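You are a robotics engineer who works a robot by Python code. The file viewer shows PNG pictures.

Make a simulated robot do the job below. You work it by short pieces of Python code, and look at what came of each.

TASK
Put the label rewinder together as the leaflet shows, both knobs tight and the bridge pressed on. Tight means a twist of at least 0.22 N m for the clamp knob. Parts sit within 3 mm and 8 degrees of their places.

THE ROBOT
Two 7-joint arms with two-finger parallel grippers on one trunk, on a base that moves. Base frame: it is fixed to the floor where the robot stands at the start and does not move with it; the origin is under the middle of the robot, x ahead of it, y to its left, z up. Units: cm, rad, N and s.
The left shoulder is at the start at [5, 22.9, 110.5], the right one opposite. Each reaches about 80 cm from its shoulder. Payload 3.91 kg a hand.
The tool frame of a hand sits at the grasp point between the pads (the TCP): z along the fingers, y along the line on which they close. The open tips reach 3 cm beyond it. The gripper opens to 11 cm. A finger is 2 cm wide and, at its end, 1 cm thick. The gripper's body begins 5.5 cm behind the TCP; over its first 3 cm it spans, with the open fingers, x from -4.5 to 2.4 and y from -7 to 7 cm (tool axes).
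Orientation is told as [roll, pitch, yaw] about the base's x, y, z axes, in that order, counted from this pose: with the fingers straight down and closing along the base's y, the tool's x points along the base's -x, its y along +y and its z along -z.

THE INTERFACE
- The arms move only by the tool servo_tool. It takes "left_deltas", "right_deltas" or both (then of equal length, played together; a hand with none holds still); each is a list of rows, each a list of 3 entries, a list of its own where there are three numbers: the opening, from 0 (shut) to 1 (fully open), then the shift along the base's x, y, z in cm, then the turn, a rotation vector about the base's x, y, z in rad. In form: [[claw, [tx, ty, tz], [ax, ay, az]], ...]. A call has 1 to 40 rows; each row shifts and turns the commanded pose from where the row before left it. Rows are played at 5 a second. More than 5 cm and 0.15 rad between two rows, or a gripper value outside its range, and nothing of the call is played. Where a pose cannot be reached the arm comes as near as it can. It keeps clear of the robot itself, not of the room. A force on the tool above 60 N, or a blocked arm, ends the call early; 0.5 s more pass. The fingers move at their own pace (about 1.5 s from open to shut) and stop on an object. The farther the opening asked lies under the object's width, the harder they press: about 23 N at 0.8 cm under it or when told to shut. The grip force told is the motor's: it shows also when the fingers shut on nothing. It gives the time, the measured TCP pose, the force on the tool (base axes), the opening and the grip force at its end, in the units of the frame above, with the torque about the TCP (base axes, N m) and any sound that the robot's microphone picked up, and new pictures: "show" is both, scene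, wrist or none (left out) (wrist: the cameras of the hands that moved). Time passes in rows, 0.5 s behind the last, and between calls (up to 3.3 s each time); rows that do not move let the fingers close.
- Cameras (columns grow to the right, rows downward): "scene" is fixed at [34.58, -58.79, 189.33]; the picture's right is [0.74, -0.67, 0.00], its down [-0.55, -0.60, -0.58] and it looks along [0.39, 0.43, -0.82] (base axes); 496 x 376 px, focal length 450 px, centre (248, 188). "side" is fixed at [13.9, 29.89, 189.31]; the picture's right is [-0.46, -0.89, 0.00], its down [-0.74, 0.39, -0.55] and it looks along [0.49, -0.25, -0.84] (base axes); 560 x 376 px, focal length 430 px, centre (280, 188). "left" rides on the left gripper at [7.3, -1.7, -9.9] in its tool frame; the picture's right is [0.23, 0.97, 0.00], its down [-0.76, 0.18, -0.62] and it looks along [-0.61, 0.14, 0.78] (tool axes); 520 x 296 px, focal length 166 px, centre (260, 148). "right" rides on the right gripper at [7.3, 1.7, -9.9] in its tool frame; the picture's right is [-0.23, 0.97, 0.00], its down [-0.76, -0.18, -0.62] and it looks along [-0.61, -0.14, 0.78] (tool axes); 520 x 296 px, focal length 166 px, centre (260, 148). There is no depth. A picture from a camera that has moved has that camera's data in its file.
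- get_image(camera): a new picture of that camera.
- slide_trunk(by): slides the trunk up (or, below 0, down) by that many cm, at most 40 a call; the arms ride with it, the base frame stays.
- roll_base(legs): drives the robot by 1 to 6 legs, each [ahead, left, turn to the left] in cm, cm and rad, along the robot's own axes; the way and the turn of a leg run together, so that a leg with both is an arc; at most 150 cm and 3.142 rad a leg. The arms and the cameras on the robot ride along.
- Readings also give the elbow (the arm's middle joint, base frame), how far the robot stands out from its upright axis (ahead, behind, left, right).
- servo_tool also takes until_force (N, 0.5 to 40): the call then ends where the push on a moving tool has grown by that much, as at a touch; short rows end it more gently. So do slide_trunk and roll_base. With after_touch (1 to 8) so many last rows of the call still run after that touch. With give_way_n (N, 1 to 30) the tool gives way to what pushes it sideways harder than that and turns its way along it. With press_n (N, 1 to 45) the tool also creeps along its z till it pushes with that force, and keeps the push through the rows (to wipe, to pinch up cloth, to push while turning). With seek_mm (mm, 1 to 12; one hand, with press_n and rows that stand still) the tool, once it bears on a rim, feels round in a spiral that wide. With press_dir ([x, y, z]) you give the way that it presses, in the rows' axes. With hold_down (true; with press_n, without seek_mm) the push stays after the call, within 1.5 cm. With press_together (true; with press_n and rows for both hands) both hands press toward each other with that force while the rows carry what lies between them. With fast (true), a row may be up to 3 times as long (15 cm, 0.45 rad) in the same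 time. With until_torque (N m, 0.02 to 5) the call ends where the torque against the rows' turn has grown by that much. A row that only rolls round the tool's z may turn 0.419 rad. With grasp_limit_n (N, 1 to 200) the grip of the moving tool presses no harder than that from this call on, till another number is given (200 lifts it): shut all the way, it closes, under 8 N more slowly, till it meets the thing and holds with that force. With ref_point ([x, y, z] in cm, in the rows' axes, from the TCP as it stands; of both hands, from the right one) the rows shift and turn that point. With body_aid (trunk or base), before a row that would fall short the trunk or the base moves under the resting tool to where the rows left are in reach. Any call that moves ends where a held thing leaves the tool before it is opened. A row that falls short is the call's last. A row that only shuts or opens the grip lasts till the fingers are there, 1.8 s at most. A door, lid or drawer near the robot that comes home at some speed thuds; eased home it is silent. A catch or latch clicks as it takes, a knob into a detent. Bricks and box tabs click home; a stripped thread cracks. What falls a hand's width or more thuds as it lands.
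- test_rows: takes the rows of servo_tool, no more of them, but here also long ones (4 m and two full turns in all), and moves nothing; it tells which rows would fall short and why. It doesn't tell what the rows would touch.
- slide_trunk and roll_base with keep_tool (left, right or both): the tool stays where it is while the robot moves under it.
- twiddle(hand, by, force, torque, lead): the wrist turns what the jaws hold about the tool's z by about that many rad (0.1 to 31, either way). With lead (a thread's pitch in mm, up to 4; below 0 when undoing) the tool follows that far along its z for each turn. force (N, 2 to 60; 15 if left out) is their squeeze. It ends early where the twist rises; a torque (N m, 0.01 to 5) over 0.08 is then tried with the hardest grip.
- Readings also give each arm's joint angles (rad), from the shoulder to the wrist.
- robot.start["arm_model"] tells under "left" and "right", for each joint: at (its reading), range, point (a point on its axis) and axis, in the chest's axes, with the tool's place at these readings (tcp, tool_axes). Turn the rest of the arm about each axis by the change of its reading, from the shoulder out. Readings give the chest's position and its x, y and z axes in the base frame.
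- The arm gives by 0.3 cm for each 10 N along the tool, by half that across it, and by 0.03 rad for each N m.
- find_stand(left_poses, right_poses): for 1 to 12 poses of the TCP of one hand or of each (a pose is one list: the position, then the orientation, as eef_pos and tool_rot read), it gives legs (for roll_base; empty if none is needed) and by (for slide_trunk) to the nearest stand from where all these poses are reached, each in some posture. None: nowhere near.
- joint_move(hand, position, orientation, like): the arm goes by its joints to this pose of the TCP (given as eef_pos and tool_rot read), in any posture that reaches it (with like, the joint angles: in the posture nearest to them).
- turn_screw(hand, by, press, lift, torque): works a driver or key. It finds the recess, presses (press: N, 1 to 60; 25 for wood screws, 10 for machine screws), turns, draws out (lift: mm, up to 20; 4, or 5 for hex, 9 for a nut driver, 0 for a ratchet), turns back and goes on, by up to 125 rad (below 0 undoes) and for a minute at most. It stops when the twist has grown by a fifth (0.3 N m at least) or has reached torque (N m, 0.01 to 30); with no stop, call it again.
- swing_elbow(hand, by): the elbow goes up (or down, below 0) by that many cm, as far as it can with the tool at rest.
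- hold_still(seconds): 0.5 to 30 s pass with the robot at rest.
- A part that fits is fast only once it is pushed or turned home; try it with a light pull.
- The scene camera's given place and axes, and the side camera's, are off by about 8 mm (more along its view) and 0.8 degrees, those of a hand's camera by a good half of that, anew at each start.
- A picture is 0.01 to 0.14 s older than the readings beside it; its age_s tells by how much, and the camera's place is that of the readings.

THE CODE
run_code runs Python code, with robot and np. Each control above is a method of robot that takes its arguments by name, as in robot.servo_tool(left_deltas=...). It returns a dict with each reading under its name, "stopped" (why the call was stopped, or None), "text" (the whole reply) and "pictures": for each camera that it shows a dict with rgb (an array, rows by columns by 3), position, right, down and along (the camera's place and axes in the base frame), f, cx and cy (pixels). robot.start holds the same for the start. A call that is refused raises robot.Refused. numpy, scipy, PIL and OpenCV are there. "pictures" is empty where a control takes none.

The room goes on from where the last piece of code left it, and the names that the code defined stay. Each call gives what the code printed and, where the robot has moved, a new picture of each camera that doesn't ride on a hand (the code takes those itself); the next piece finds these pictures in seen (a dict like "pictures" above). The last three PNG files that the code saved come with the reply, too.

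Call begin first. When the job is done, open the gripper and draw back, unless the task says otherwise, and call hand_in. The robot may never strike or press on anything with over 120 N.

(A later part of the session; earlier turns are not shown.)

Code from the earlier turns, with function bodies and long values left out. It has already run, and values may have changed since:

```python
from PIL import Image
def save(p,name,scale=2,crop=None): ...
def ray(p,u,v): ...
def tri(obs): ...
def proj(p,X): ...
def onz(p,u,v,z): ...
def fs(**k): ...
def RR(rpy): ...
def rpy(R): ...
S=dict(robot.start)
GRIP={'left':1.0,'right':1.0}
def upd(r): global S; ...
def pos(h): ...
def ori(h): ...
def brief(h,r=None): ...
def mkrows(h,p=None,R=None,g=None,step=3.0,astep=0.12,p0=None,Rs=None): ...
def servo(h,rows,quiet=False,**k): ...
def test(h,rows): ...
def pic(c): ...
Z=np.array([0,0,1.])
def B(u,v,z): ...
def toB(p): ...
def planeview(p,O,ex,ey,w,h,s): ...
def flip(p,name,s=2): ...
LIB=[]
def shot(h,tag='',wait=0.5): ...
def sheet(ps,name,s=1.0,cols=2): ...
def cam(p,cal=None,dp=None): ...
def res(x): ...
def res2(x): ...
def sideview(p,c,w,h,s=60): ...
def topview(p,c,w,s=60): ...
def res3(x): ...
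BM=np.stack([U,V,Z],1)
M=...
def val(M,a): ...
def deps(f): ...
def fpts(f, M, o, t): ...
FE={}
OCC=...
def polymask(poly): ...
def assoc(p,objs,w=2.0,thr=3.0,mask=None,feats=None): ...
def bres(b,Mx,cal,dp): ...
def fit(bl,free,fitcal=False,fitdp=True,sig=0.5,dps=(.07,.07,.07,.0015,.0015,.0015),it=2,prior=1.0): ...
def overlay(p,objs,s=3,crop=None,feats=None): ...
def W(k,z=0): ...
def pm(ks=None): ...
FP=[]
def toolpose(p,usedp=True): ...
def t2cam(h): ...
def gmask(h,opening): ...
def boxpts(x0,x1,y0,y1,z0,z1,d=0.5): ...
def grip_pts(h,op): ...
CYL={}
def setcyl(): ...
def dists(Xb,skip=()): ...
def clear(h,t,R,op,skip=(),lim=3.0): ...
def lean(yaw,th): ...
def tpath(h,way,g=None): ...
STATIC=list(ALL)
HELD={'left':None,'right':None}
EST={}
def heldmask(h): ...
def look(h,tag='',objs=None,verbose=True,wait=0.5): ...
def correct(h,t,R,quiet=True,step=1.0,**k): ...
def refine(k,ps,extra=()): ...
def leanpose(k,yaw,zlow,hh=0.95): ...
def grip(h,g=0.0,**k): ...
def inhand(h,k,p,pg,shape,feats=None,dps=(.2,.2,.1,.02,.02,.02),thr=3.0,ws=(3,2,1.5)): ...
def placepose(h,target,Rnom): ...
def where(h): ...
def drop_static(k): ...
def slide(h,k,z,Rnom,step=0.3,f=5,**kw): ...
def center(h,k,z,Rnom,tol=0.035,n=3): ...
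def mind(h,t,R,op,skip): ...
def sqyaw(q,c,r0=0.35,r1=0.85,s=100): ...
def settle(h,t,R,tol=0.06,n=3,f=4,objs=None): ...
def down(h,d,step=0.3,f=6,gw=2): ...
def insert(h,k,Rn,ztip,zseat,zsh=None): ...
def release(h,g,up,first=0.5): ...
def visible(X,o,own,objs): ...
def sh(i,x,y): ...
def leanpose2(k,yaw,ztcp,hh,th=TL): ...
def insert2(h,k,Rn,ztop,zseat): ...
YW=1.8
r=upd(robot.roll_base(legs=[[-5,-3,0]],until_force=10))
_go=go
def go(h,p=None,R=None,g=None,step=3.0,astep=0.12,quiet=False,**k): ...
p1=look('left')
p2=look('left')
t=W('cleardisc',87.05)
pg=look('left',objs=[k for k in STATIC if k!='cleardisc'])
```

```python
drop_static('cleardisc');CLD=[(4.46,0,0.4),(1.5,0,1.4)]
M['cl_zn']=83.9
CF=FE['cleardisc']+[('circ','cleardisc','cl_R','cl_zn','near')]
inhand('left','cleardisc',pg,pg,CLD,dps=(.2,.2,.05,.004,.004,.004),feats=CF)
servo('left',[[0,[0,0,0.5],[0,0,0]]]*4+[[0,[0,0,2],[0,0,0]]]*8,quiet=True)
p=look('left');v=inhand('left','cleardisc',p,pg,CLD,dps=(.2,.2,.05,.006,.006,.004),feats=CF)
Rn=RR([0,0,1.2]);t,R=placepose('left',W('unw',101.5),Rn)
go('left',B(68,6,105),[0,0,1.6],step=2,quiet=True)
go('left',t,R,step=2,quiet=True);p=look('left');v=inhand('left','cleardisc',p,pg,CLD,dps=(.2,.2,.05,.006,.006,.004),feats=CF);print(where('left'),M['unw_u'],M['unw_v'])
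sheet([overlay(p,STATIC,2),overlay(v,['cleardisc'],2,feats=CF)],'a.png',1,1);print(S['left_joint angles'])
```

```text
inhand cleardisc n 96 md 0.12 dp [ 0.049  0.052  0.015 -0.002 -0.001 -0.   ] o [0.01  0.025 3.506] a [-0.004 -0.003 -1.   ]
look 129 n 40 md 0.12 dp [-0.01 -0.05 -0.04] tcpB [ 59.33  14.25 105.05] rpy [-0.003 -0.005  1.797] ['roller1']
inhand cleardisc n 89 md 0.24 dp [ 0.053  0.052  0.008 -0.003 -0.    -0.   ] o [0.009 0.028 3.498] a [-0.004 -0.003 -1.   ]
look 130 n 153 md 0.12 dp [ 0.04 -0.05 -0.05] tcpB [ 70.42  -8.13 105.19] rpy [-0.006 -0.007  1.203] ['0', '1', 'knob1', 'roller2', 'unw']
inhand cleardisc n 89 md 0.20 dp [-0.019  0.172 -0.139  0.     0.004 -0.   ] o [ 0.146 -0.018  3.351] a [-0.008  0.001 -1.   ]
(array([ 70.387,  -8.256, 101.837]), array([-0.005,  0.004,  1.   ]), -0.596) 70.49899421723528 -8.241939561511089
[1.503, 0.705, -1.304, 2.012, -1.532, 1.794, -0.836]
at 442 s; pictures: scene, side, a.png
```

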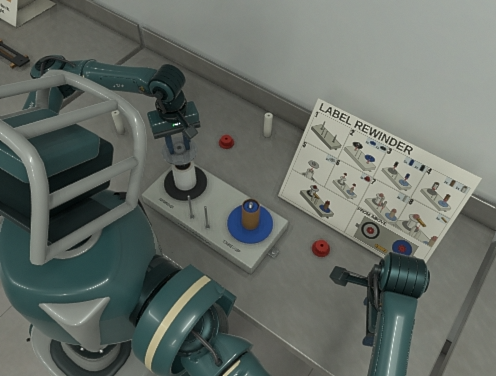

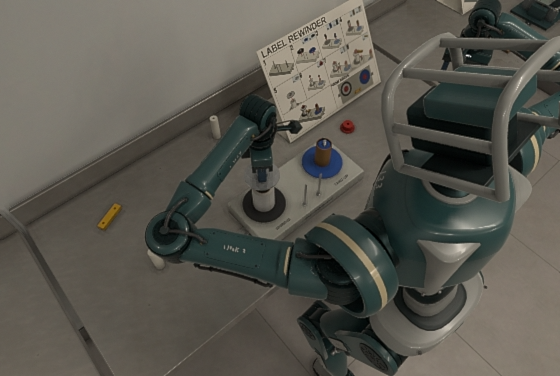

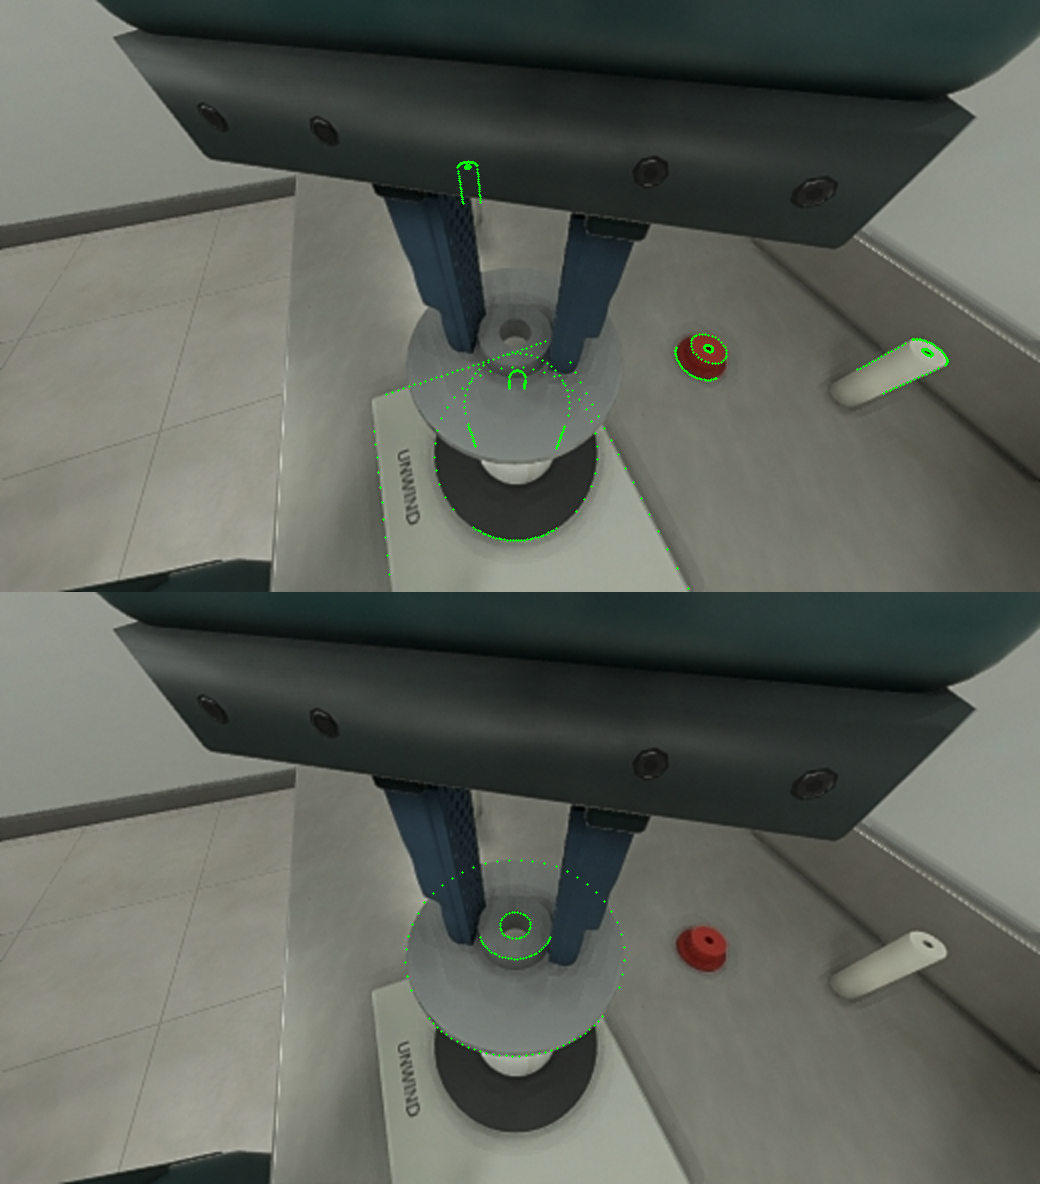

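```python
inhand('left','cleardisc',pg,pg,CLD,dps=(.2,.2,.05,.004,.004,.004),feats=CF)
center('left','unw',99.7,Rn,tol=0.1,n=2)
r,p=slide('left','unw',97.9,Rn,step=0.25,f=4)
if not r['stopped']:
    p=center('left','unw',97.7,Rn,tol=0.06,n=2)
    r,p=down('left',1.0,0.15,f=5)
    if not r['stopped']: r,p=down('left',1.4,0.12,5,0)
sheet([overlay(p,[],3,(130,90,400,270))],'a.png',1,1)
```

```text
inhand cleardisc n 96 md 0.12 dp [ 0.049  0.052  0.015 -0.002 -0.001 -0.   ] o [0.01  0.025 3.506] a [-0.004 -0.003 -1.   ]
center err [-0.043 -0.026] z 99.70 axis [0.002 0.001] yaw -0.602 [-0.6, -0.1, -0.6]
left t 445.8 pos [70.63, 5.93, 101.38] rot [-0.004, -0.001, 1.198] F [-0.4, 0.8, 0.1] T [-0.02, 0.0, -0.03] open 2.91 gf 23.1 stop None
    left joints allow a turn about the tool's z of: [2.094, -3.84]
look 132 n 169 md 0.12 dp [ 0.07 -0.06  0.01] tcpB [ 70.5   -8.24 101.41] rpy [-0.004 -0.001  1.197] ['0', '1', '3', 'knob1', 'roller2', 'unw']
   -> (array([70.486, -8.236, 97.902]), array([0.001, 0.003, 1.   ]), -0.602) F [-0.4, 0.5, -1.0]
center err [-0.006  0.004] z 97.65 axis [0.001 0.003] yaw -0.602 [-0.1, 0.5, -1.0]
down -> (array([70.548, -8.259, 96.639]), array([0.   , 0.002, 1.   ]), -0.602) F [-0.2, -0.3, -0.7] T [0.01, 0.02, -0.03]
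left t 451.4 pos [70.66, 6.0, 99.85] rot [-0.006, -0.003, 1.198] F [0.4, 0.5, 0.0] T [0.06, -0.02, -0.02] open 2.91 gf 22.6 stop stopped in row 6 (left hand): the force on the tool changed by as much as was asked; the commanded pose now lies on the row's line, as far along as the tool got
    left joints allow a turn about the tool's z of: [2.094, -3.84] | stopped in row 6 (left hand): the force on the tool changed by as much as was asked; the commanded pose now lies on the row's line, as far along as the tool got
down -> (array([70.498, -8.258, 96.356]), array([0.   , 0.003, 1.   ]), -0.602) F [0.5, 0.2, 0.6] T [0.03, 0.03, -0.04]
at 452 s; pictures: scene, side, a.png
```

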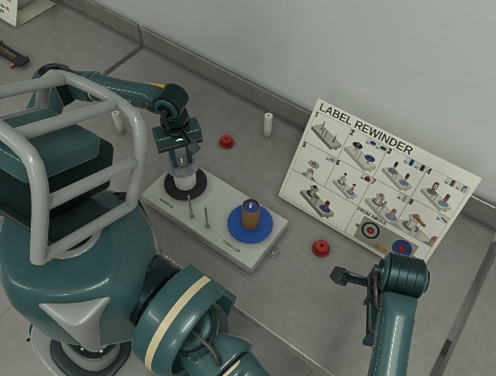

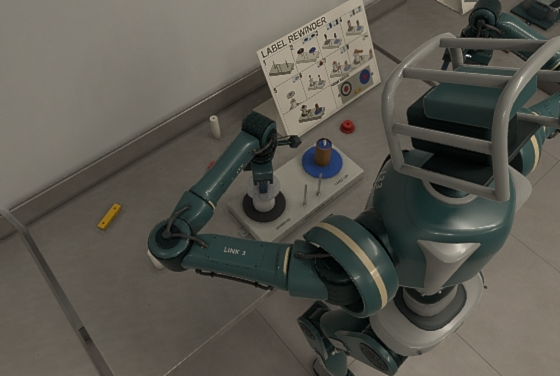

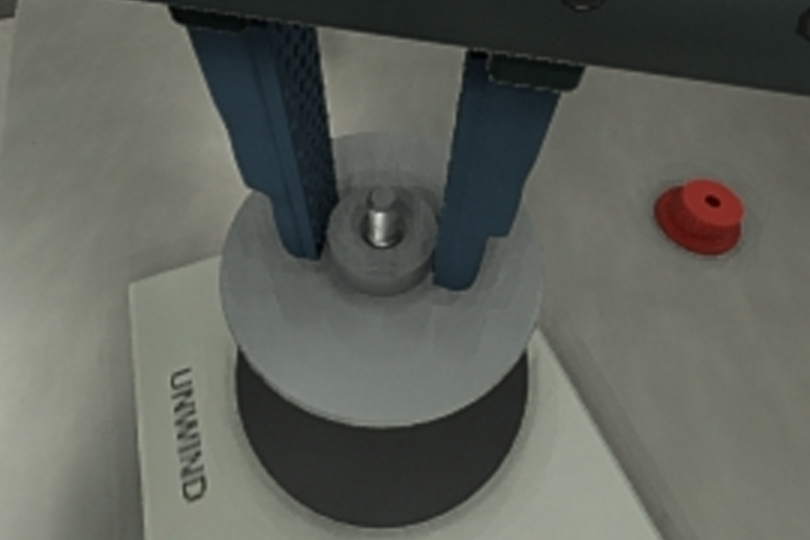

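```python
release('left',0.46,6)
M['uc_zt']=96.58;M['uc_zn']=96.5;M['uc_z']=97.57
FE['unw']=[('circ','unw','cl_R','uc_zt','far'),('circ','unw','cl_R','uc_zn','near'),('side','unw','tip_r',('unw_z',-1.0),('unw_z',-.2)),('circ','unw','tip_r','unw_z','far')]
OCC['unwc_m']=('cl_R',96.2,96.4);M['unwc_m_u']=M['unw_u'];M['unwc_m_v']=M['unw_v'];CYL['unw_c']=(M['unw_u'],M['unw_v'],4.45,96.1,96.6);CYL['unw_h']=(M['unw_u'],M['unw_v'],1.5,96.1,97.6)
_vis=visible
def visible(X,o,own,objs):
    if own=='unw':
        sv=OCC.pop('unwc_m');r=_vis(X,o,own,objs);OCC['unwc_m']=sv;return r
    return _vis(X,o,own,objs)
p0=look('left');bl=assoc(p0,['unw']);print(fit(bl,['uc_zt','uc_zn'],fitdp=False),M['uc_zt'],M['uc_zn'])
YW=0.9
t=W('knob1',87.25)
print(clear('left',t,[0,0,YW],5.5,skip=('knob1',),lim=5))
go('left',t+[0,0,17],[0,0,YW],g=0.5,quiet=True);p1=look('left')
go('left',t+[0,0,4],[0,0,YW],step=2,quiet=True);p2=look('left')
refine('knob1',[p1,p2,LIB[12],LIB[33],LIB[47],LIB[51]])
sheet([overlay(p0,STATIC,2),overlay(p2,STATIC,2)],'a.png',1,1);print(S['left_joint angles'])
Image.fromarray(np.hstack([sideview(LIB[i],W('knob1',84.6),7,7,70) for i in(47,51,FP[1]['id'])])).save('b.png')
```

```text
look 136 n 243 md 0.21 dp [ 0.04  0.13 -0.04] tcpB [ 70.51  -8.21 105.8 ] rpy [-0.004 -0.001  1.202] ['0', '1', '3', 'knob1', 'roller2', 'unw']
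(75, 0.14657453706646276, {'uc_zt': np.float64(0.04142536696791277), 'uc_zn': np.float64(0.07778704211729374)}) 96.82671392835736 96.05367489176811
[(0.65, 'fing', 'table'), (4.74, 'body', 'roller2')]
look 137 n 133 md 0.12 dp [-0.05 -0.05 -0.02] tcpB [ 91.55  -5.95 104.19] rpy [-0.    -0.001  0.899] ['3', 'knob1', 'roller1', 'roller2']
look 138 n 183 md 0.15 dp [-0.05 -0.09  0.04] tcpB [91.28 -5.68 91.17] rpy [-0.001 -0.002  0.899] ['3', 'knob1', 'roller1', 'roller2']
knob1 {'knob1_u': (91.484, 0.007), 'knob1_v': (-5.857, 0.007)}
[1.375, 0.33, -1.473, 0.911, -1.74, 1.482, -1.864]
at 461 s; pictures: scene, side, a.png, b.png
```

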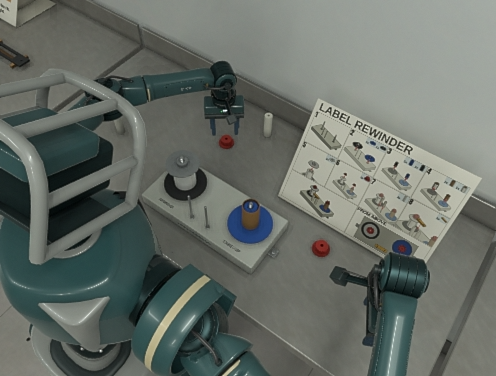

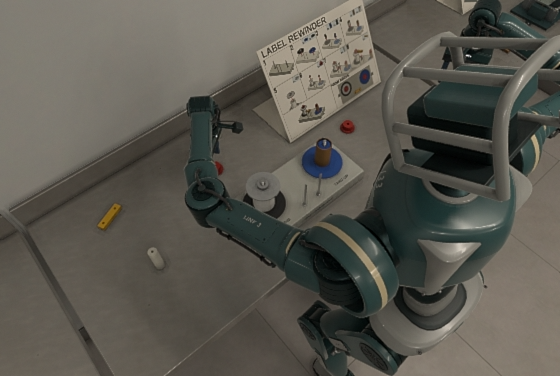

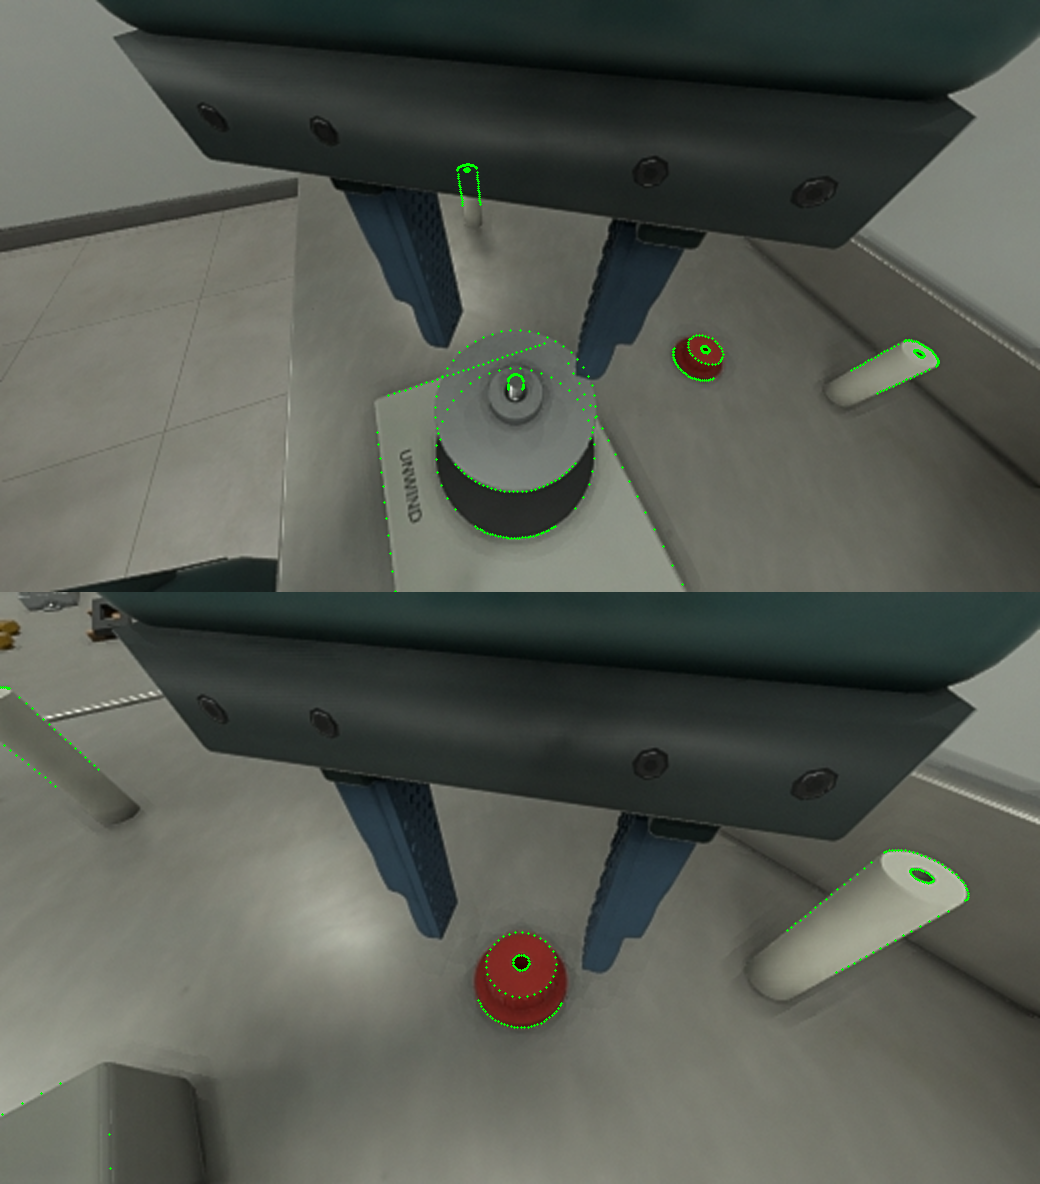

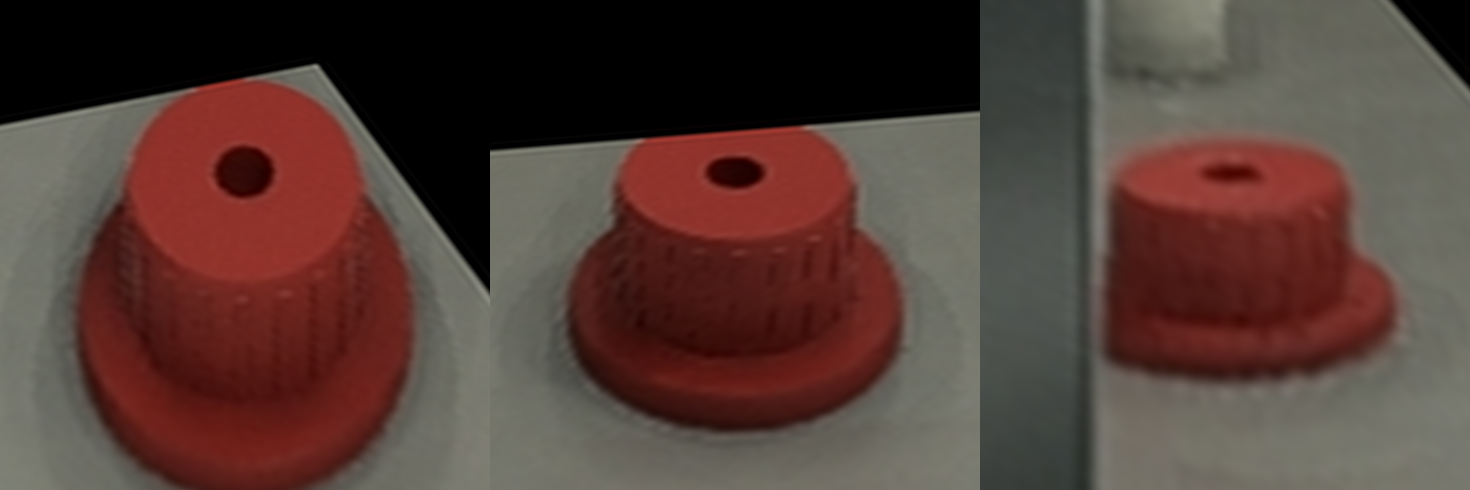

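```python
FE['unw']=FE['unw'][2:]
t=W('knob1',87.17)
p=settle('left',t+[0,0,0.6],[0,0,YW],tol=0.1,n=1)
p=settle('left',t,[0,0,YW],tol=0.04,n=3,f=3)
grip('left',0.0);pg=look('left',objs=[k for k in STATIC if k!='knob1']);drop_static('knob1')
KN=[(2.42,0,0.45),(1.7,0,2.05)];KD=(.2,.2,.05,.006,.006,.004)
inhand('left','knob1',pg,pg,KN,dps=KD)
servo('left',[[0,[0,0,0.5],[0,0,0]]]*4+[[0,[0,0,2],[0,0,0]]]*8,quiet=True)
p=look('left');v=inhand('left','knob1',p,pg,KN,dps=KD)
go('left',B(76,-8,106),[0,0,2.4],step=2,quiet=True)
Rn=RR([0,0,4.2]);t,R=placepose('left',W('unw',101),Rn)
go('left',t,R,step=2);p=look('left');v=inhand('left','knob1',p,pg,KN,dps=KD);print(where('left'),M['unw_u'],M['unw_v'])
sheet([overlay(p,STATIC,2),overlay(v,['knob1'],2)],'a.png',1,1);print(S['left_joint angles'])
```

```text
settle err [ 0.153 -0.119 -0.079] rpy [-0.001 -0.001  0.9  ] md
settle err [ 0.047  0.022 -0.006] rpy [ 0.006 -0.002  0.9  ] md
settle err [0.033 0.059 0.001] rpy [-0.002 -0.001  0.9  ] md
settle err [ 0.01  -0.098  0.004] rpy [-0.002 -0.001  0.9  ] md
left t 467.1 pos [90.81, 12.54, 87.28] rot [-0.001, 0.006, 0.9] F [0.4, 0.9, 0.1] T [0.02, 0.0, 0.02] open 3.3 gf 23.2 stop None
    left joints allow a turn about the tool's z of: [1.047, -4.887]
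look 143 n 38 md 0.11 dp [-0.01 -0.01 -0.06] tcpB [91.49 -5.91 87.24] rpy [0.    0.007 0.9  ] ['roller1', 'roller2']
inhand knob1 n 61 md 0.13 dp [-0.035 -0.019 -0.009  0.     0.    -0.   ] o [-0.097  0.028  3.629] a [ 0.007  0.    -1.   ]
look 144 n 87 md 0.12 dp [-0.   -0.03  0.03] tcpB [ 91.44  -5.96 105.24] rpy [-0.     0.007  0.899] ['3', 'roller1', 'roller2']
inhand knob1 n 64 md 0.13 dp [-0.05  -0.041  0.02   0.002 -0.001  0.   ] o [-0.122  0.03   3.658] a [ 0.005  0.001 -1.   ]
left t 477.4 pos [70.67, 6.32, 104.5] rot [0.006, 0.004, -2.085] F [0.6, 0.0, -1.0] T [0.01, -0.05, 0.02] open 3.3 gf 22.6 stop None
    left joints allow a turn about the tool's z of: [5.061, -0.873]
look 145 n 176 md 0.13 dp [ 0.06 -0.05  0.02] tcpB [ 70.62  -7.92 104.5 ] rpy [ 0.005  0.003 -2.089] ['0', '1', 'knob2', 'pin1', 'pin2', 'tu', 'unw']
inhand knob1 n 63 md 0.12 dp [-0.043 -0.038  0.012  0.002 -0.     0.   ] o [-0.115  0.033  3.65 ] a [ 0.005  0.001 -1.   ]
(array([ 70.591,  -8.031, 100.846]), array([-0.002,  0.004,  1.   ]), -2.989) 70.49899421723528 -8.241939561511089
[1.555, 0.721, -1.388, 2.005, -1.513, 1.731, 2.14]
at 478 s; pictures: scene, side, a.png
```

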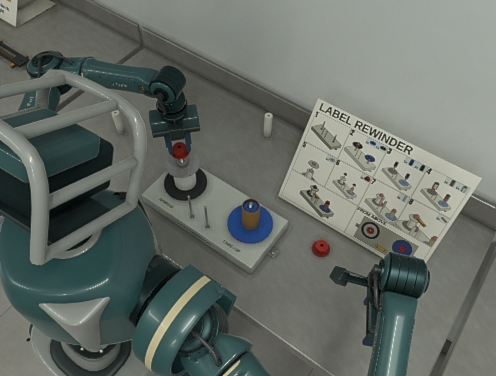

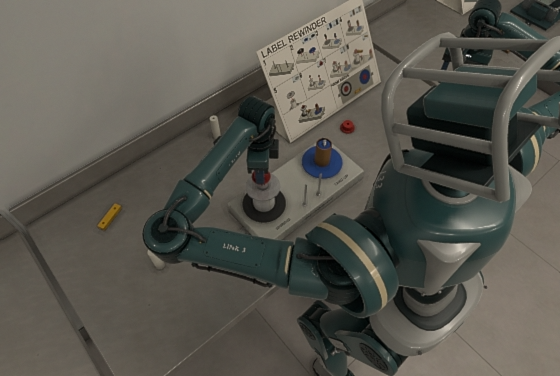

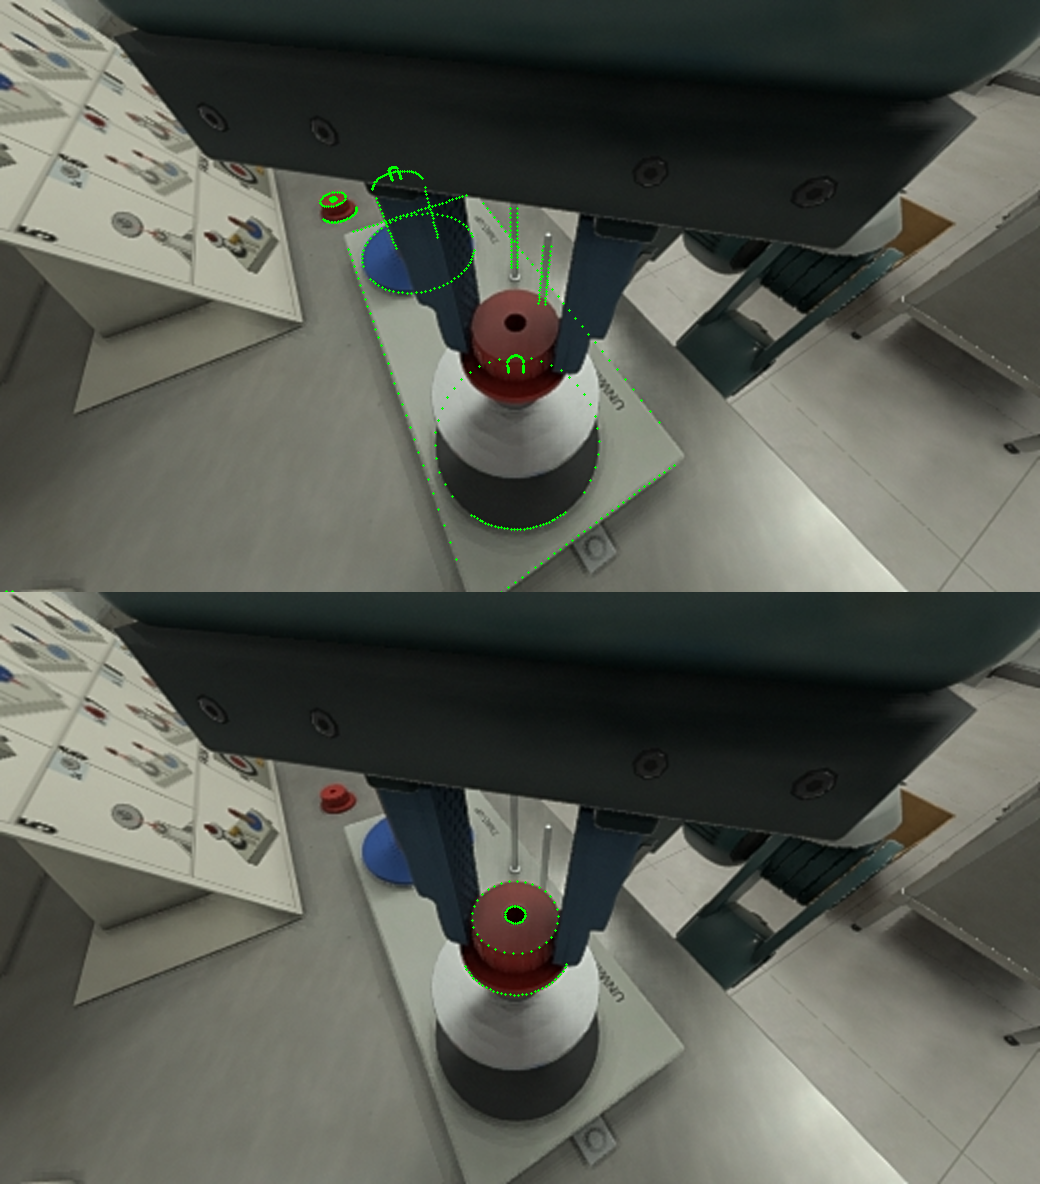

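```python
def center(h,k,z,Rnom,tol=0.035,n=3,gain=1.0):
    for i in range(n):
        t,R=placepose(h,W(k,z),Rnom)
        if i>0:
            t0,Rs=EST[h];R=Rs;t=W(k,z)-R@HELD[h]['o'];t=t0+0.7*(t-t0)
        correct(h,t,R,step=0.3,until_force=6);p=look(h,verbose=False);w=where(h)
        e=w[0][:2]-[M[k+'_u'],M[k+'_v']];print('center err',e.round(3),'z %.2f'%w[0][2],'axis',w[1][:2],'yaw',w[2],S[h+'_wrist_force'])
        if np.linalg.norm(e)<tol: break
    return p
p=center('left','unw',99.4,Rn,tol=0.04,n=5)
r,p=down('left',1.5,0.08,f=3,gw=0)
sheet([overlay(p,[],3,(130,90,400,270))],'a.png',1,1)
```

```text
center err [ 0.03  -0.092] z 99.38 axis [ 0.004 -0.005] yaw -2.981 [0.3, 0.1, -0.3]
center err [ 0.029 -0.089] z 99.38 axis [ 0.004 -0.004] yaw -2.982 [-0.8, 0.2, 0.5]
center err [-0.046 -0.004] z 99.46 axis [ 0.001 -0.004] yaw -2.981 [0.6, -0.5, -0.4]
center err [-0.039 -0.005] z 99.33 axis [ 0.003 -0.004] yaw -2.981 [0.3, -0.4, 0.1]
left t 486.8 pos [70.64, 6.0, 101.92] rot [-0.006, 0.005, -2.08] F [-0.2, 0.4, -0.3] T [-0.03, -0.01, -0.05] open 3.3 gf 22.9 stop stopped in row 18 (left hand): the force on the tool changed by as much as was asked; the commanded pose now lies on the row's line, as far along as the tool got
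    left joints allow a turn about the tool's z of: [5.061, -0.873] | stopped in row 18 (left hand): the force on the tool changed by as much as was asked; the commanded pose now lies on the row's line, as far along as the tool got
down -> (array([70.491, -8.282, 98.255]), array([ 0.004, -0.003,  1.   ]), -2.981) F [-2.2, -2.6, -0.1] T [-0.07, 0.04, 0.0]
at 487 s; pictures: scene, side, a.png
```

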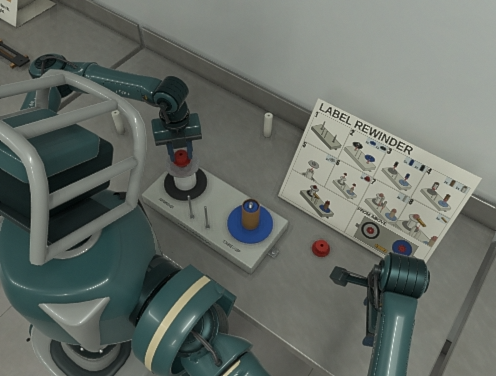

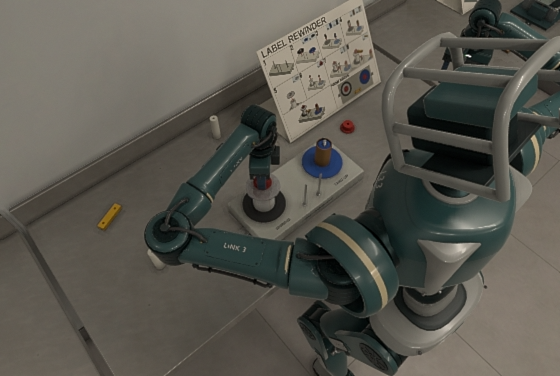

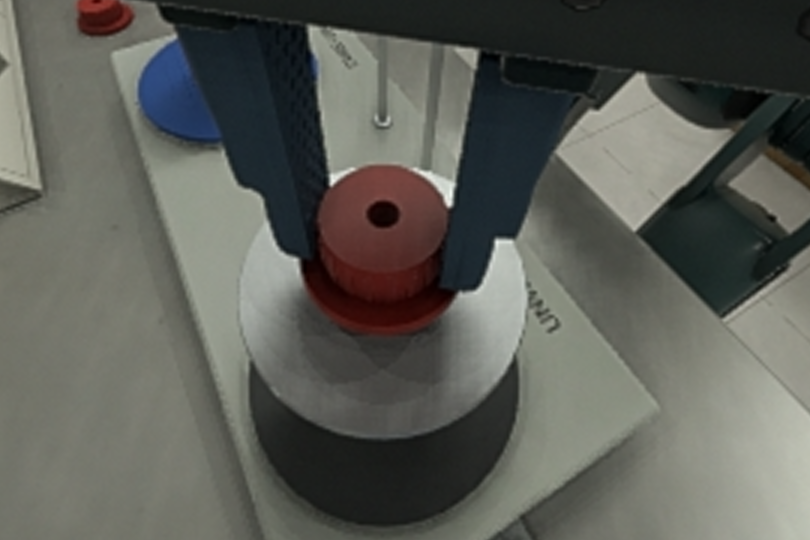

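```python
def turn(h,ang,step=0.2,**k):
    n=int(np.ceil(abs(ang)/step));t,R=EST[h];ref=R@(HELD[h]['o']+HELD[h]['a']*1.2)
    r=servo(h,[[GRIP[h],[0,0,0],[0,0,-ang/n]]]*n,ref_point=ref.tolist(),**k);p=look(h,verbose=False);print('turn ->',where(h),'F',S[h+'_wrist_force'],'T',S[h+'_ft_torque']);return r,p
r,p=turn('left',1.5,press_n=4,until_torque=0.15)
if not r['stopped']: r,p=turn('left',1.5,press_n=4,until_torque=0.15)
sheet([overlay(p,[],3,(130,90,400,270))],'a.png',1,1)
```

```text
left t 489.3 pos [70.65, 5.96, 101.89] rot [-0.004, 0.002, 2.708] F [-3.1, 0.8, 2.0] T [-0.01, -0.01, 0.01] open 3.3 gf 22.8 stop None
    left joints allow a turn about the tool's z of: [3.665, -2.269]
turn -> (array([70.418, -8.246, 98.158]), array([-0.001, -0.006,  1.   ]), 1.808) F [-2.8, 1.4, 2.8] T [-0.03, -0.01, 0.01]
left t 491.9 pos [70.77, 5.92, 101.85] rot [-0.005, 0.001, 1.212] F [-0.9, 2.8, 2.7] T [-0.02, 0.05, 0.03] open 3.3 gf 22.7 stop None
    left joints allow a turn about the tool's z of: [2.094, -3.84]
turn -> (array([70.558, -8.188, 98.195]), array([-0.003, -0.   ,  1.   ]), 0.312) F [-0.9, 4.2, 1.6] T [0.0, 0.04, 0.04]
at 492 s; pictures: scene, side, a.png
```

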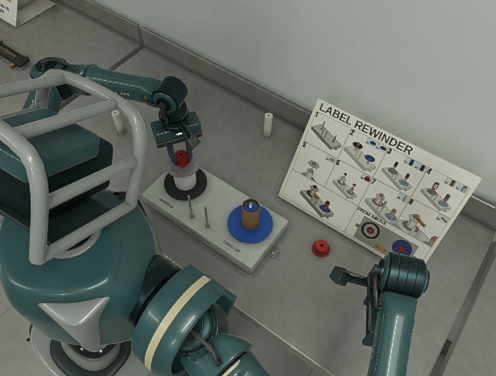

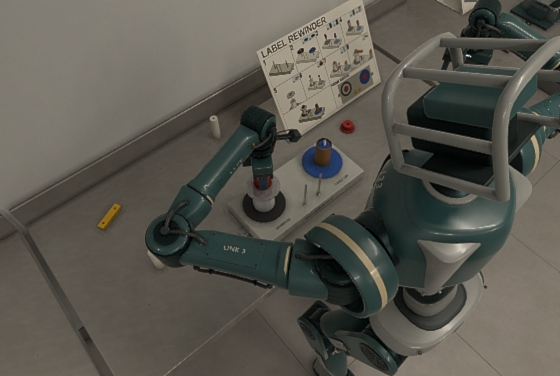

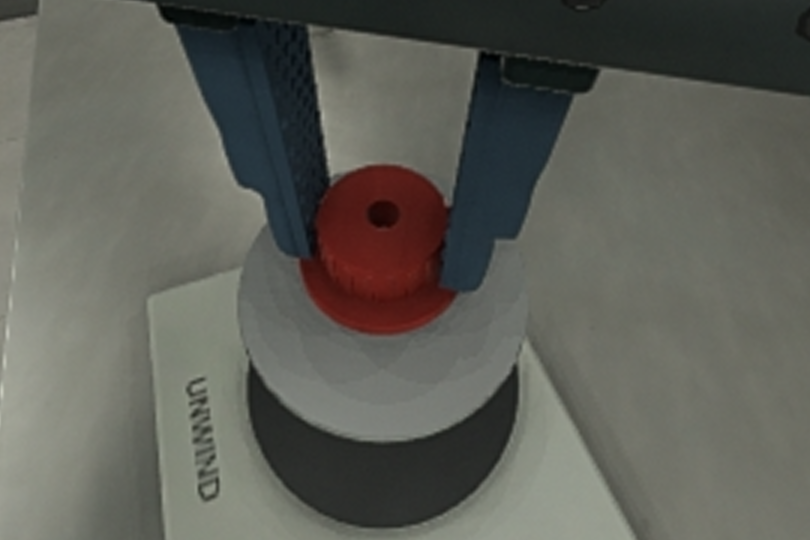

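```python
r,p=turn('left',1.6,press_n=4,until_torque=0.15)
r=servo('left',[[0,[0,0,0.06],[0,0,0]]]*7+[[0,[0,0,0],[0,0,0]]]*3,until_force=8);p=look('left');print(where('left'),S['left_wrist_force'])
```

```text
left t 494.4 pos [70.76, 5.96, 101.81] rot [0.0, 0.004, -0.392] F [1.4, 1.4, 3.3] T [0.0, 0.04, 0.05] open 3.3 gf 23.1 stop None
    left joints allow a turn about the tool's z of: [0.524, -5.411]
turn -> (array([70.571, -8.283, 98.118]), array([-0.   , -0.001,  1.   ]), -1.297) F [1.4, 2.3, 4.5] T [-0.03, 0.05, 0.08]
left t 497.1 pos [70.76, 5.96, 101.82] rot [0.0, 0.004, -0.392] F [3.0, 0.3, -4.7] T [0.01, -0.07, -0.05] open 3.3 gf 22.8 stop None
    left joints allow a turn about the tool's z of: [0.524, -5.411]
look 154 n 270 md 0.14 dp [-0.04  0.01 -0.03] tcpB [ 70.47  -8.26 101.77] rpy [ 0.002  0.006 -0.397] ['0', '1', '2', '3', 'pin1', 'pin2', 'tu', 'unw']
(array([70.57 , -8.285, 98.123]), array([ 0.   , -0.001,  1.   ]), -1.297) [2.2, 1.8, -4.6]
at 498 s; pictures: scene, side
```

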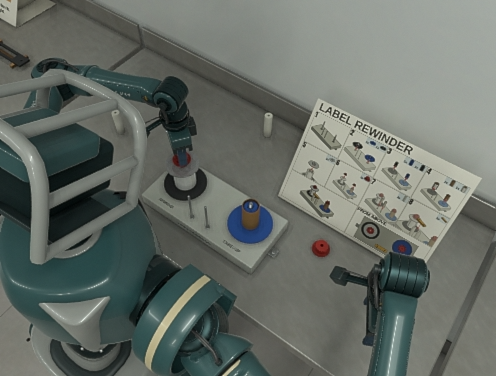

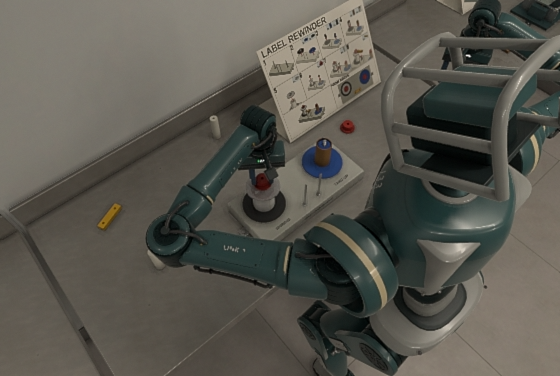

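```python
def regrip(h,k,yaw_back,zb,tol=0.05):
    # open a little, wind the wrist back, centre on the spindle and shut
    grip(h,0.42,quiet=True);t0,Rs=EST[h];y=rpy(Rs)[2]
    n=int(np.ceil(abs(yaw_back)/0.35));servo(h,[[0.42,[0,0,0.1/n],[0,0,yaw_back/n]]]*n,quiet=True)
    look(h,verbose=False);R=RR([0,0,y+yaw_back]);t=W(k,zb+3.62)
    for i in range(3):
        t0,Rs=EST[h]
        correct(h,t if i==0 else t0+0.7*(t-t0),R if i==0 else Rs,step=0.3,until_force=4);look(h,verbose=False);e=(EST[h][0]-t)@BM
        if np.linalg.norm(e[:2])<tol: break
    grip(h,0.0,quiet=True);p=look(h,verbose=False);t,R=EST[h]
    HELD[h]['o']=R.T@(W(k,zb)-t);HELD[h]['a']=R.T@Z;print('regrip err',e.round(3),'o',HELD[h]['o'],'open',S[h+'_opening'],'F',S[h+'_wrist_force']);return p
def knobz(p,k,z):
    # height of the knob's underside from its top face in the picture
    M['kt']=z+2.04;p['mask']=gmask(p['hand'],p['open'])
    for w in(2.5,1.5):
        bl=assoc(p,[k],w,feats=[('circ',k,'kn_r','kt','full'),('circ',k,'kn_h','kt','full')]);fit(bl,['kt'],fitdp=False)
    return M['kt']-2.04
servo('left',[[0,[0,0,-0.1],[0,0,0]]]*2,quiet=True)
zb=knobz(p,'unw',98.1);print('zb',zb)
for i in range(2):
    p=regrip('left','unw',4.7,zb)
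    r,p=turn('left',4.7,step=0.25,press_n=3,until_torque=0.12);zb=knobz(p,'unw',zb-0.1);print('zb',zb)
    if r['stopped']: break
sheet([overlay(p,[],3,(130,90,400,270))],'a.png',1,1)
```

```text
zb 98.2174643382025
regrip err [-0.023  0.01   0.034] o [-0.133  0.013  3.686] open 3.29 F [1.8, 1.1, 0.4]
left t 511.4 pos [70.73, 5.99, 101.87] rot [-0.003, -0.004, -0.397] F [1.7, 2.7, 3.6] T [0.07, 0.04, 0.04] open 3.29 gf 22.5 stop None
    left joints allow a turn about the tool's z of: [0.524, -5.411]
turn -> (array([70.536, -8.282, 98.077]), array([-0.005, -0.003,  1.   ]), -1.299) F [2.3, 2.7, 2.2] T [0.02, 0.08, 0.03]
zb 98.12314050315797
regrip err [-0.035 -0.035 -0.03 ] o [ 0.033 -0.005  3.724] open 3.26 F [1.3, 0.5, 2.0]
left t 524.6 pos [70.83, 5.9, 101.77] rot [-0.002, -0.004, -0.4] F [0.4, 0.5, 2.8] T [0.05, 0.01, 0.07] open 3.26 gf 22.9 stop None
    left joints allow a turn about the tool's z of: [0.524, -5.411]
turn -> (array([70.529, -8.298, 97.997]), array([-0.002, -0.002,  1.   ]), -1.303) F [1.1, 0.4, 3.1] T [-0.01, 0.01, 0.03]
zb 98.01996533730356
at 525 s; pictures: scene, side, a.png
```

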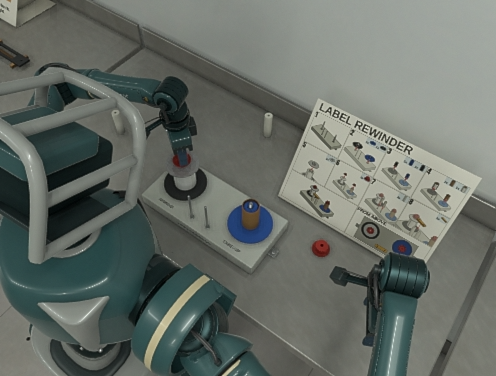

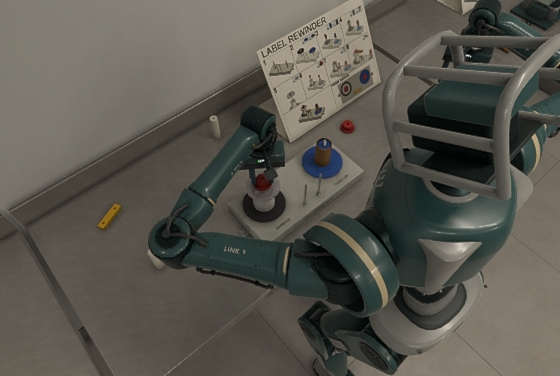

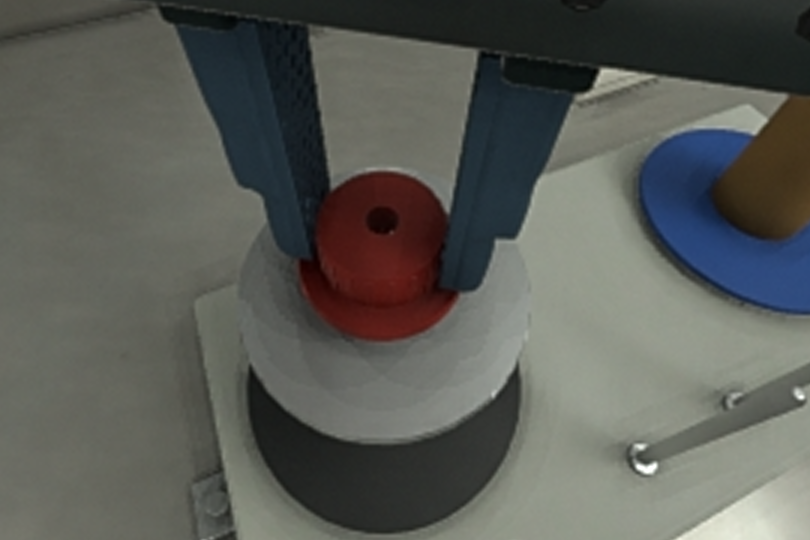

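```python
for i in range(6):
    p=regrip('left','unw',4.7,zb-0.06)
    r,p=turn('left',4.7,step=0.2,press_n=3,until_torque=0.12);zb=knobz(p,'unw',zb-0.1);print('zb',zb)
    if r['stopped']: break
sheet([overlay(p,[],3,(130,90,400,270))],'a.png',1,1)
```

```text
regrip err [-0.009 -0.072 -0.044] o [0.044 0.009 3.707] open 3.29 F [1.7, -0.7, 0.1]
left t 538.9 pos [70.84, 5.88, 101.56] rot [0.0, 0.001, -0.402] F [1.2, -0.3, 1.7] T [-0.03, 0.04, 0.02] open 3.29 gf 23.5 stop None
    left joints allow a turn about the tool's z of: [0.524, -5.411]
turn -> (array([70.534, -8.272, 97.834]), array([-0.   , -0.001,  1.   ]), -1.305) F [0.0, 0.9, 2.3] T [-0.02, 0.02, 0.01]
zb 97.94445452817615
regrip err [0.058 0.106 0.032] o [-0.116  0.011  3.657] open 3.3 F [1.2, -0.6, 0.1]
left t 552.9 pos [70.64, 5.83, 101.55] rot [0.001, -0.001, -0.405] F [2.2, 1.8, 3.4] T [-0.04, 0.08, 0.02] open 3.3 gf 22.8 stop None
    left joints allow a turn about the tool's z of: [0.524, -5.411]
turn -> (array([70.531, -8.285, 97.793]), array([-0.   , -0.003,  1.   ]), -1.308) F [1.2, 3.5, 2.9] T [-0.02, 0.01, 0.05]
zb 97.85203899853128
regrip err [-0.035 -0.054 -0.017] o [0.079 0.022 3.596] open 3.29 F [-0.4, 0.1, 0.1]
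left t 564.4 pos [70.76, 5.75, 101.44] rot [-0.003, -0.006, 2.572] F [-0.5, 0.2, 1.1] T [0.0, -0.02, -0.09] open 3.29 gf 23.1 stop stopped in row 10 (left hand): the torque grew by the amount asked; the commanded pose is now the measured one
    left joints allow a turn about the tool's z of: [3.491, -2.443] | stopped in row 10 (left hand): the torque grew by the amount asked; the commanded pose is now the measured one
turn -> (array([70.508, -8.228, 97.789]), array([ 0.003, -0.003,  1.   ]), 1.674) F [-1.0, 0.6, 0.3] T [0.01, -0.03, -0.12]
zb 97.80454995859715
at 565 s; pictures: scene, side, a.png
```

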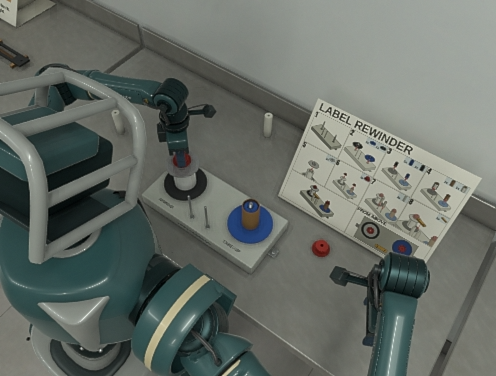

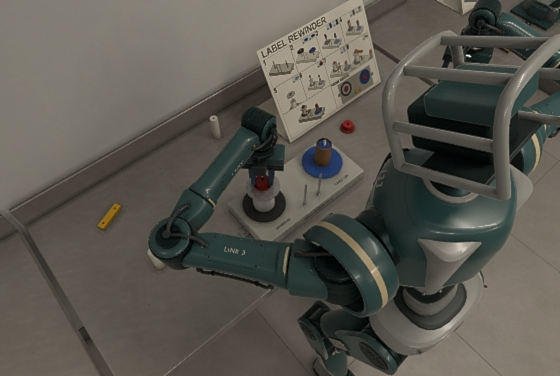

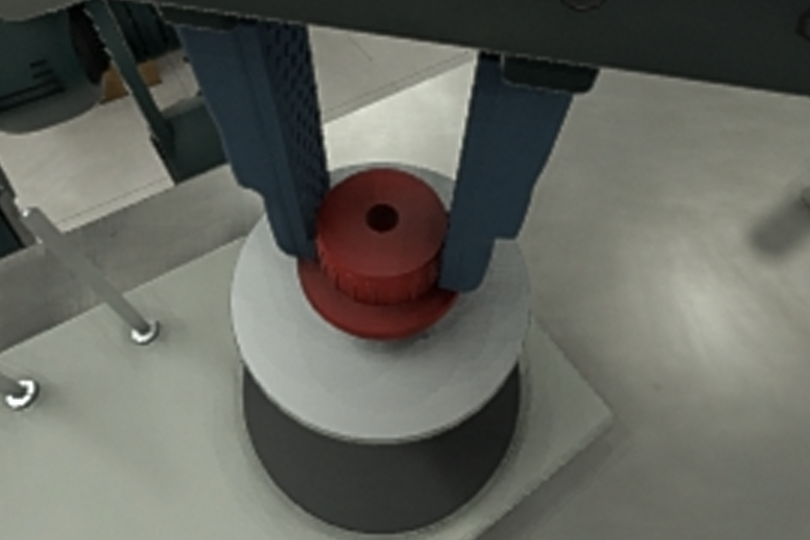

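```python
def tighten(h,target=0.30,step=0.04,n=14):
    for i in range(n):
        t,R=EST[h];ref=ori(h)@(HELD[h]['o']+HELD[h]['a']*1.2)
        r=servo(h,[[0,[0,0,0],[0,0,-step/2]]]*2+[[0,[0,0,0],[0,0,0]]]*4,ref_point=ref.tolist(),quiet=True)
        Ts=[S[h+'_ft_torque'][2]]
        for j in range(2): upd(robot.hold_still(seconds=0.5));Ts.append(S[h+'_ft_torque'][2])
        print(i,'yaw',S[h+'_tool_rot'][2],'Tz',Ts,'F',S[h+'_wrist_force'],'open',S[h+'_opening'],[l for l in r['text'].split('\n') if 'sound' in l or 'hear' in l or 'mean' in l])
        if np.mean(Ts)>=target or r['stopped']: break
tighten('left',n=8)
```

```text
0 yaw 2.541 Tz [0.08, 0.12, 0.09] F [-0.1, 0.1, 0.1] open 3.29 ['left_mean force: [-0.42, -0.22, -0.25]', 'right_mean force: [0.02, 0.16, 0.29]']
1 yaw 2.501 Tz [0.09, 0.09, 0.07] F [-0.3, 0.5, -0.7] open 3.29 ['left_mean force: [0.01, 0.28, -0.25]', 'right_mean force: [0.38, -0.06, 0.32]']
2 yaw 2.455 Tz [0.14, 0.13, 0.1] F [-1.0, -1.1, -0.5] open 3.29 ['left_mean force: [-2.14, -1.86, -0.2]', 'right_mean force: [-0.09, -0.03, 0.0]']
3 yaw 2.421 Tz [0.16, 0.1, 0.08] F [-1.6, -1.8, 1.1] open 3.29 ['left_mean force: [-1.83, -1.94, -0.1]', 'right_mean force: [-0.12, -0.24, -0.05]']
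4 yaw 2.38 Tz [0.16, 0.12, 0.07] F [-0.6, 0.7, -1.0] open 3.29 ['left_mean force: [-0.01, -0.19, 0.17]', 'right_mean force: [0.11, 0.09, 0.17]']
5 yaw 2.34 Tz [0.13, 0.15, 0.07] F [-1.6, -2.9, 0.4] open 3.29 ['left_mean force: [-1.78, -1.9, -0.62]', 'right_mean force: [-0.29, -0.19, 0.05]']
6 yaw 2.297 Tz [0.17, 0.11, 0.07] F [-1.8, -2.7, 0.5] open 3.28 ['left_mean force: [-2.26, -2.03, -0.31]', 'right_mean force: [0.12, 0.0, 0.06]']
7 yaw 2.261 Tz [0.17, 0.13, 0.08] F [-2.0, -1.9, -0.6] open 3.28 ['left_mean force: [-2.26, -1.88, 0.12]', 'right_mean force: [0.22, 0.04, -0.04]']
at 583 s; pictures: scene, side
```

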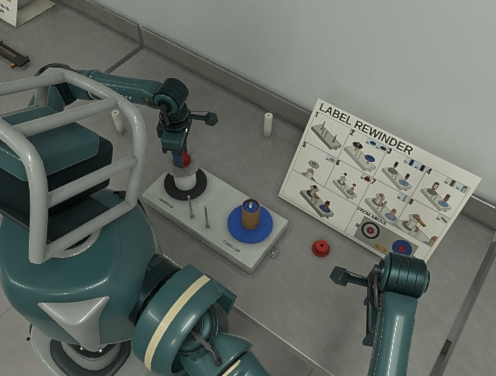

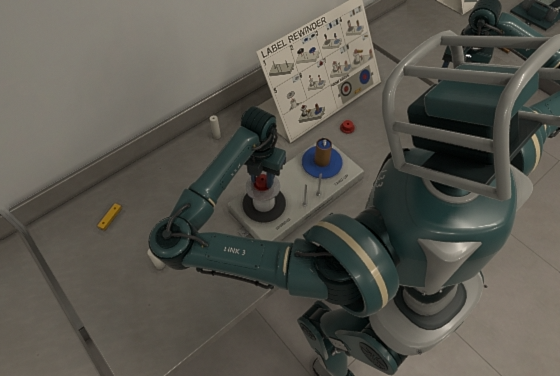

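```python
def twist(h,tq,ang=0.8,step=0.03):
    upd(robot.hold_still(seconds=2.0));T0=[]
    for j in range(3): upd(robot.hold_still(seconds=0.5));T0.append(S[h+'_ft_torque'][2])
    y0=S[h+'_tool_rot'][2];n=int(round(ang/step));ref=ori(h)@(HELD[h]['o']+HELD[h]['a']*1.2)
    r=servo(h,[[0,[0,0,0],[0,0,-step]]]*n,ref_point=ref.tolist(),until_torque=tq)
    print('start Tz',T0,'turned %.3f'%((y0-S[h+'_tool_rot'][2]+np.pi)%(2*np.pi)-np.pi));return r
r=twist('left',0.24)
```

```text
left t 592.1 pos [70.79, 5.99, 101.43] rot [-0.001, -0.008, 1.743] F [-0.8, 0.3, -0.7] T [-0.04, 0.01, -0.22] open 3.06 gf 22.7 stop stopped in row 19 (left hand): the torque grew by the amount asked; the commanded pose is now the measured one
    left joints allow a turn about the tool's z of: [2.618, -3.316] | stopped in row 19 (left hand): the torque grew by the amount asked; the commanded pose is now the measured one
start Tz [0.03, 0.07, 0.08] turned 0.516
at 592 s; pictures: scene, side
```

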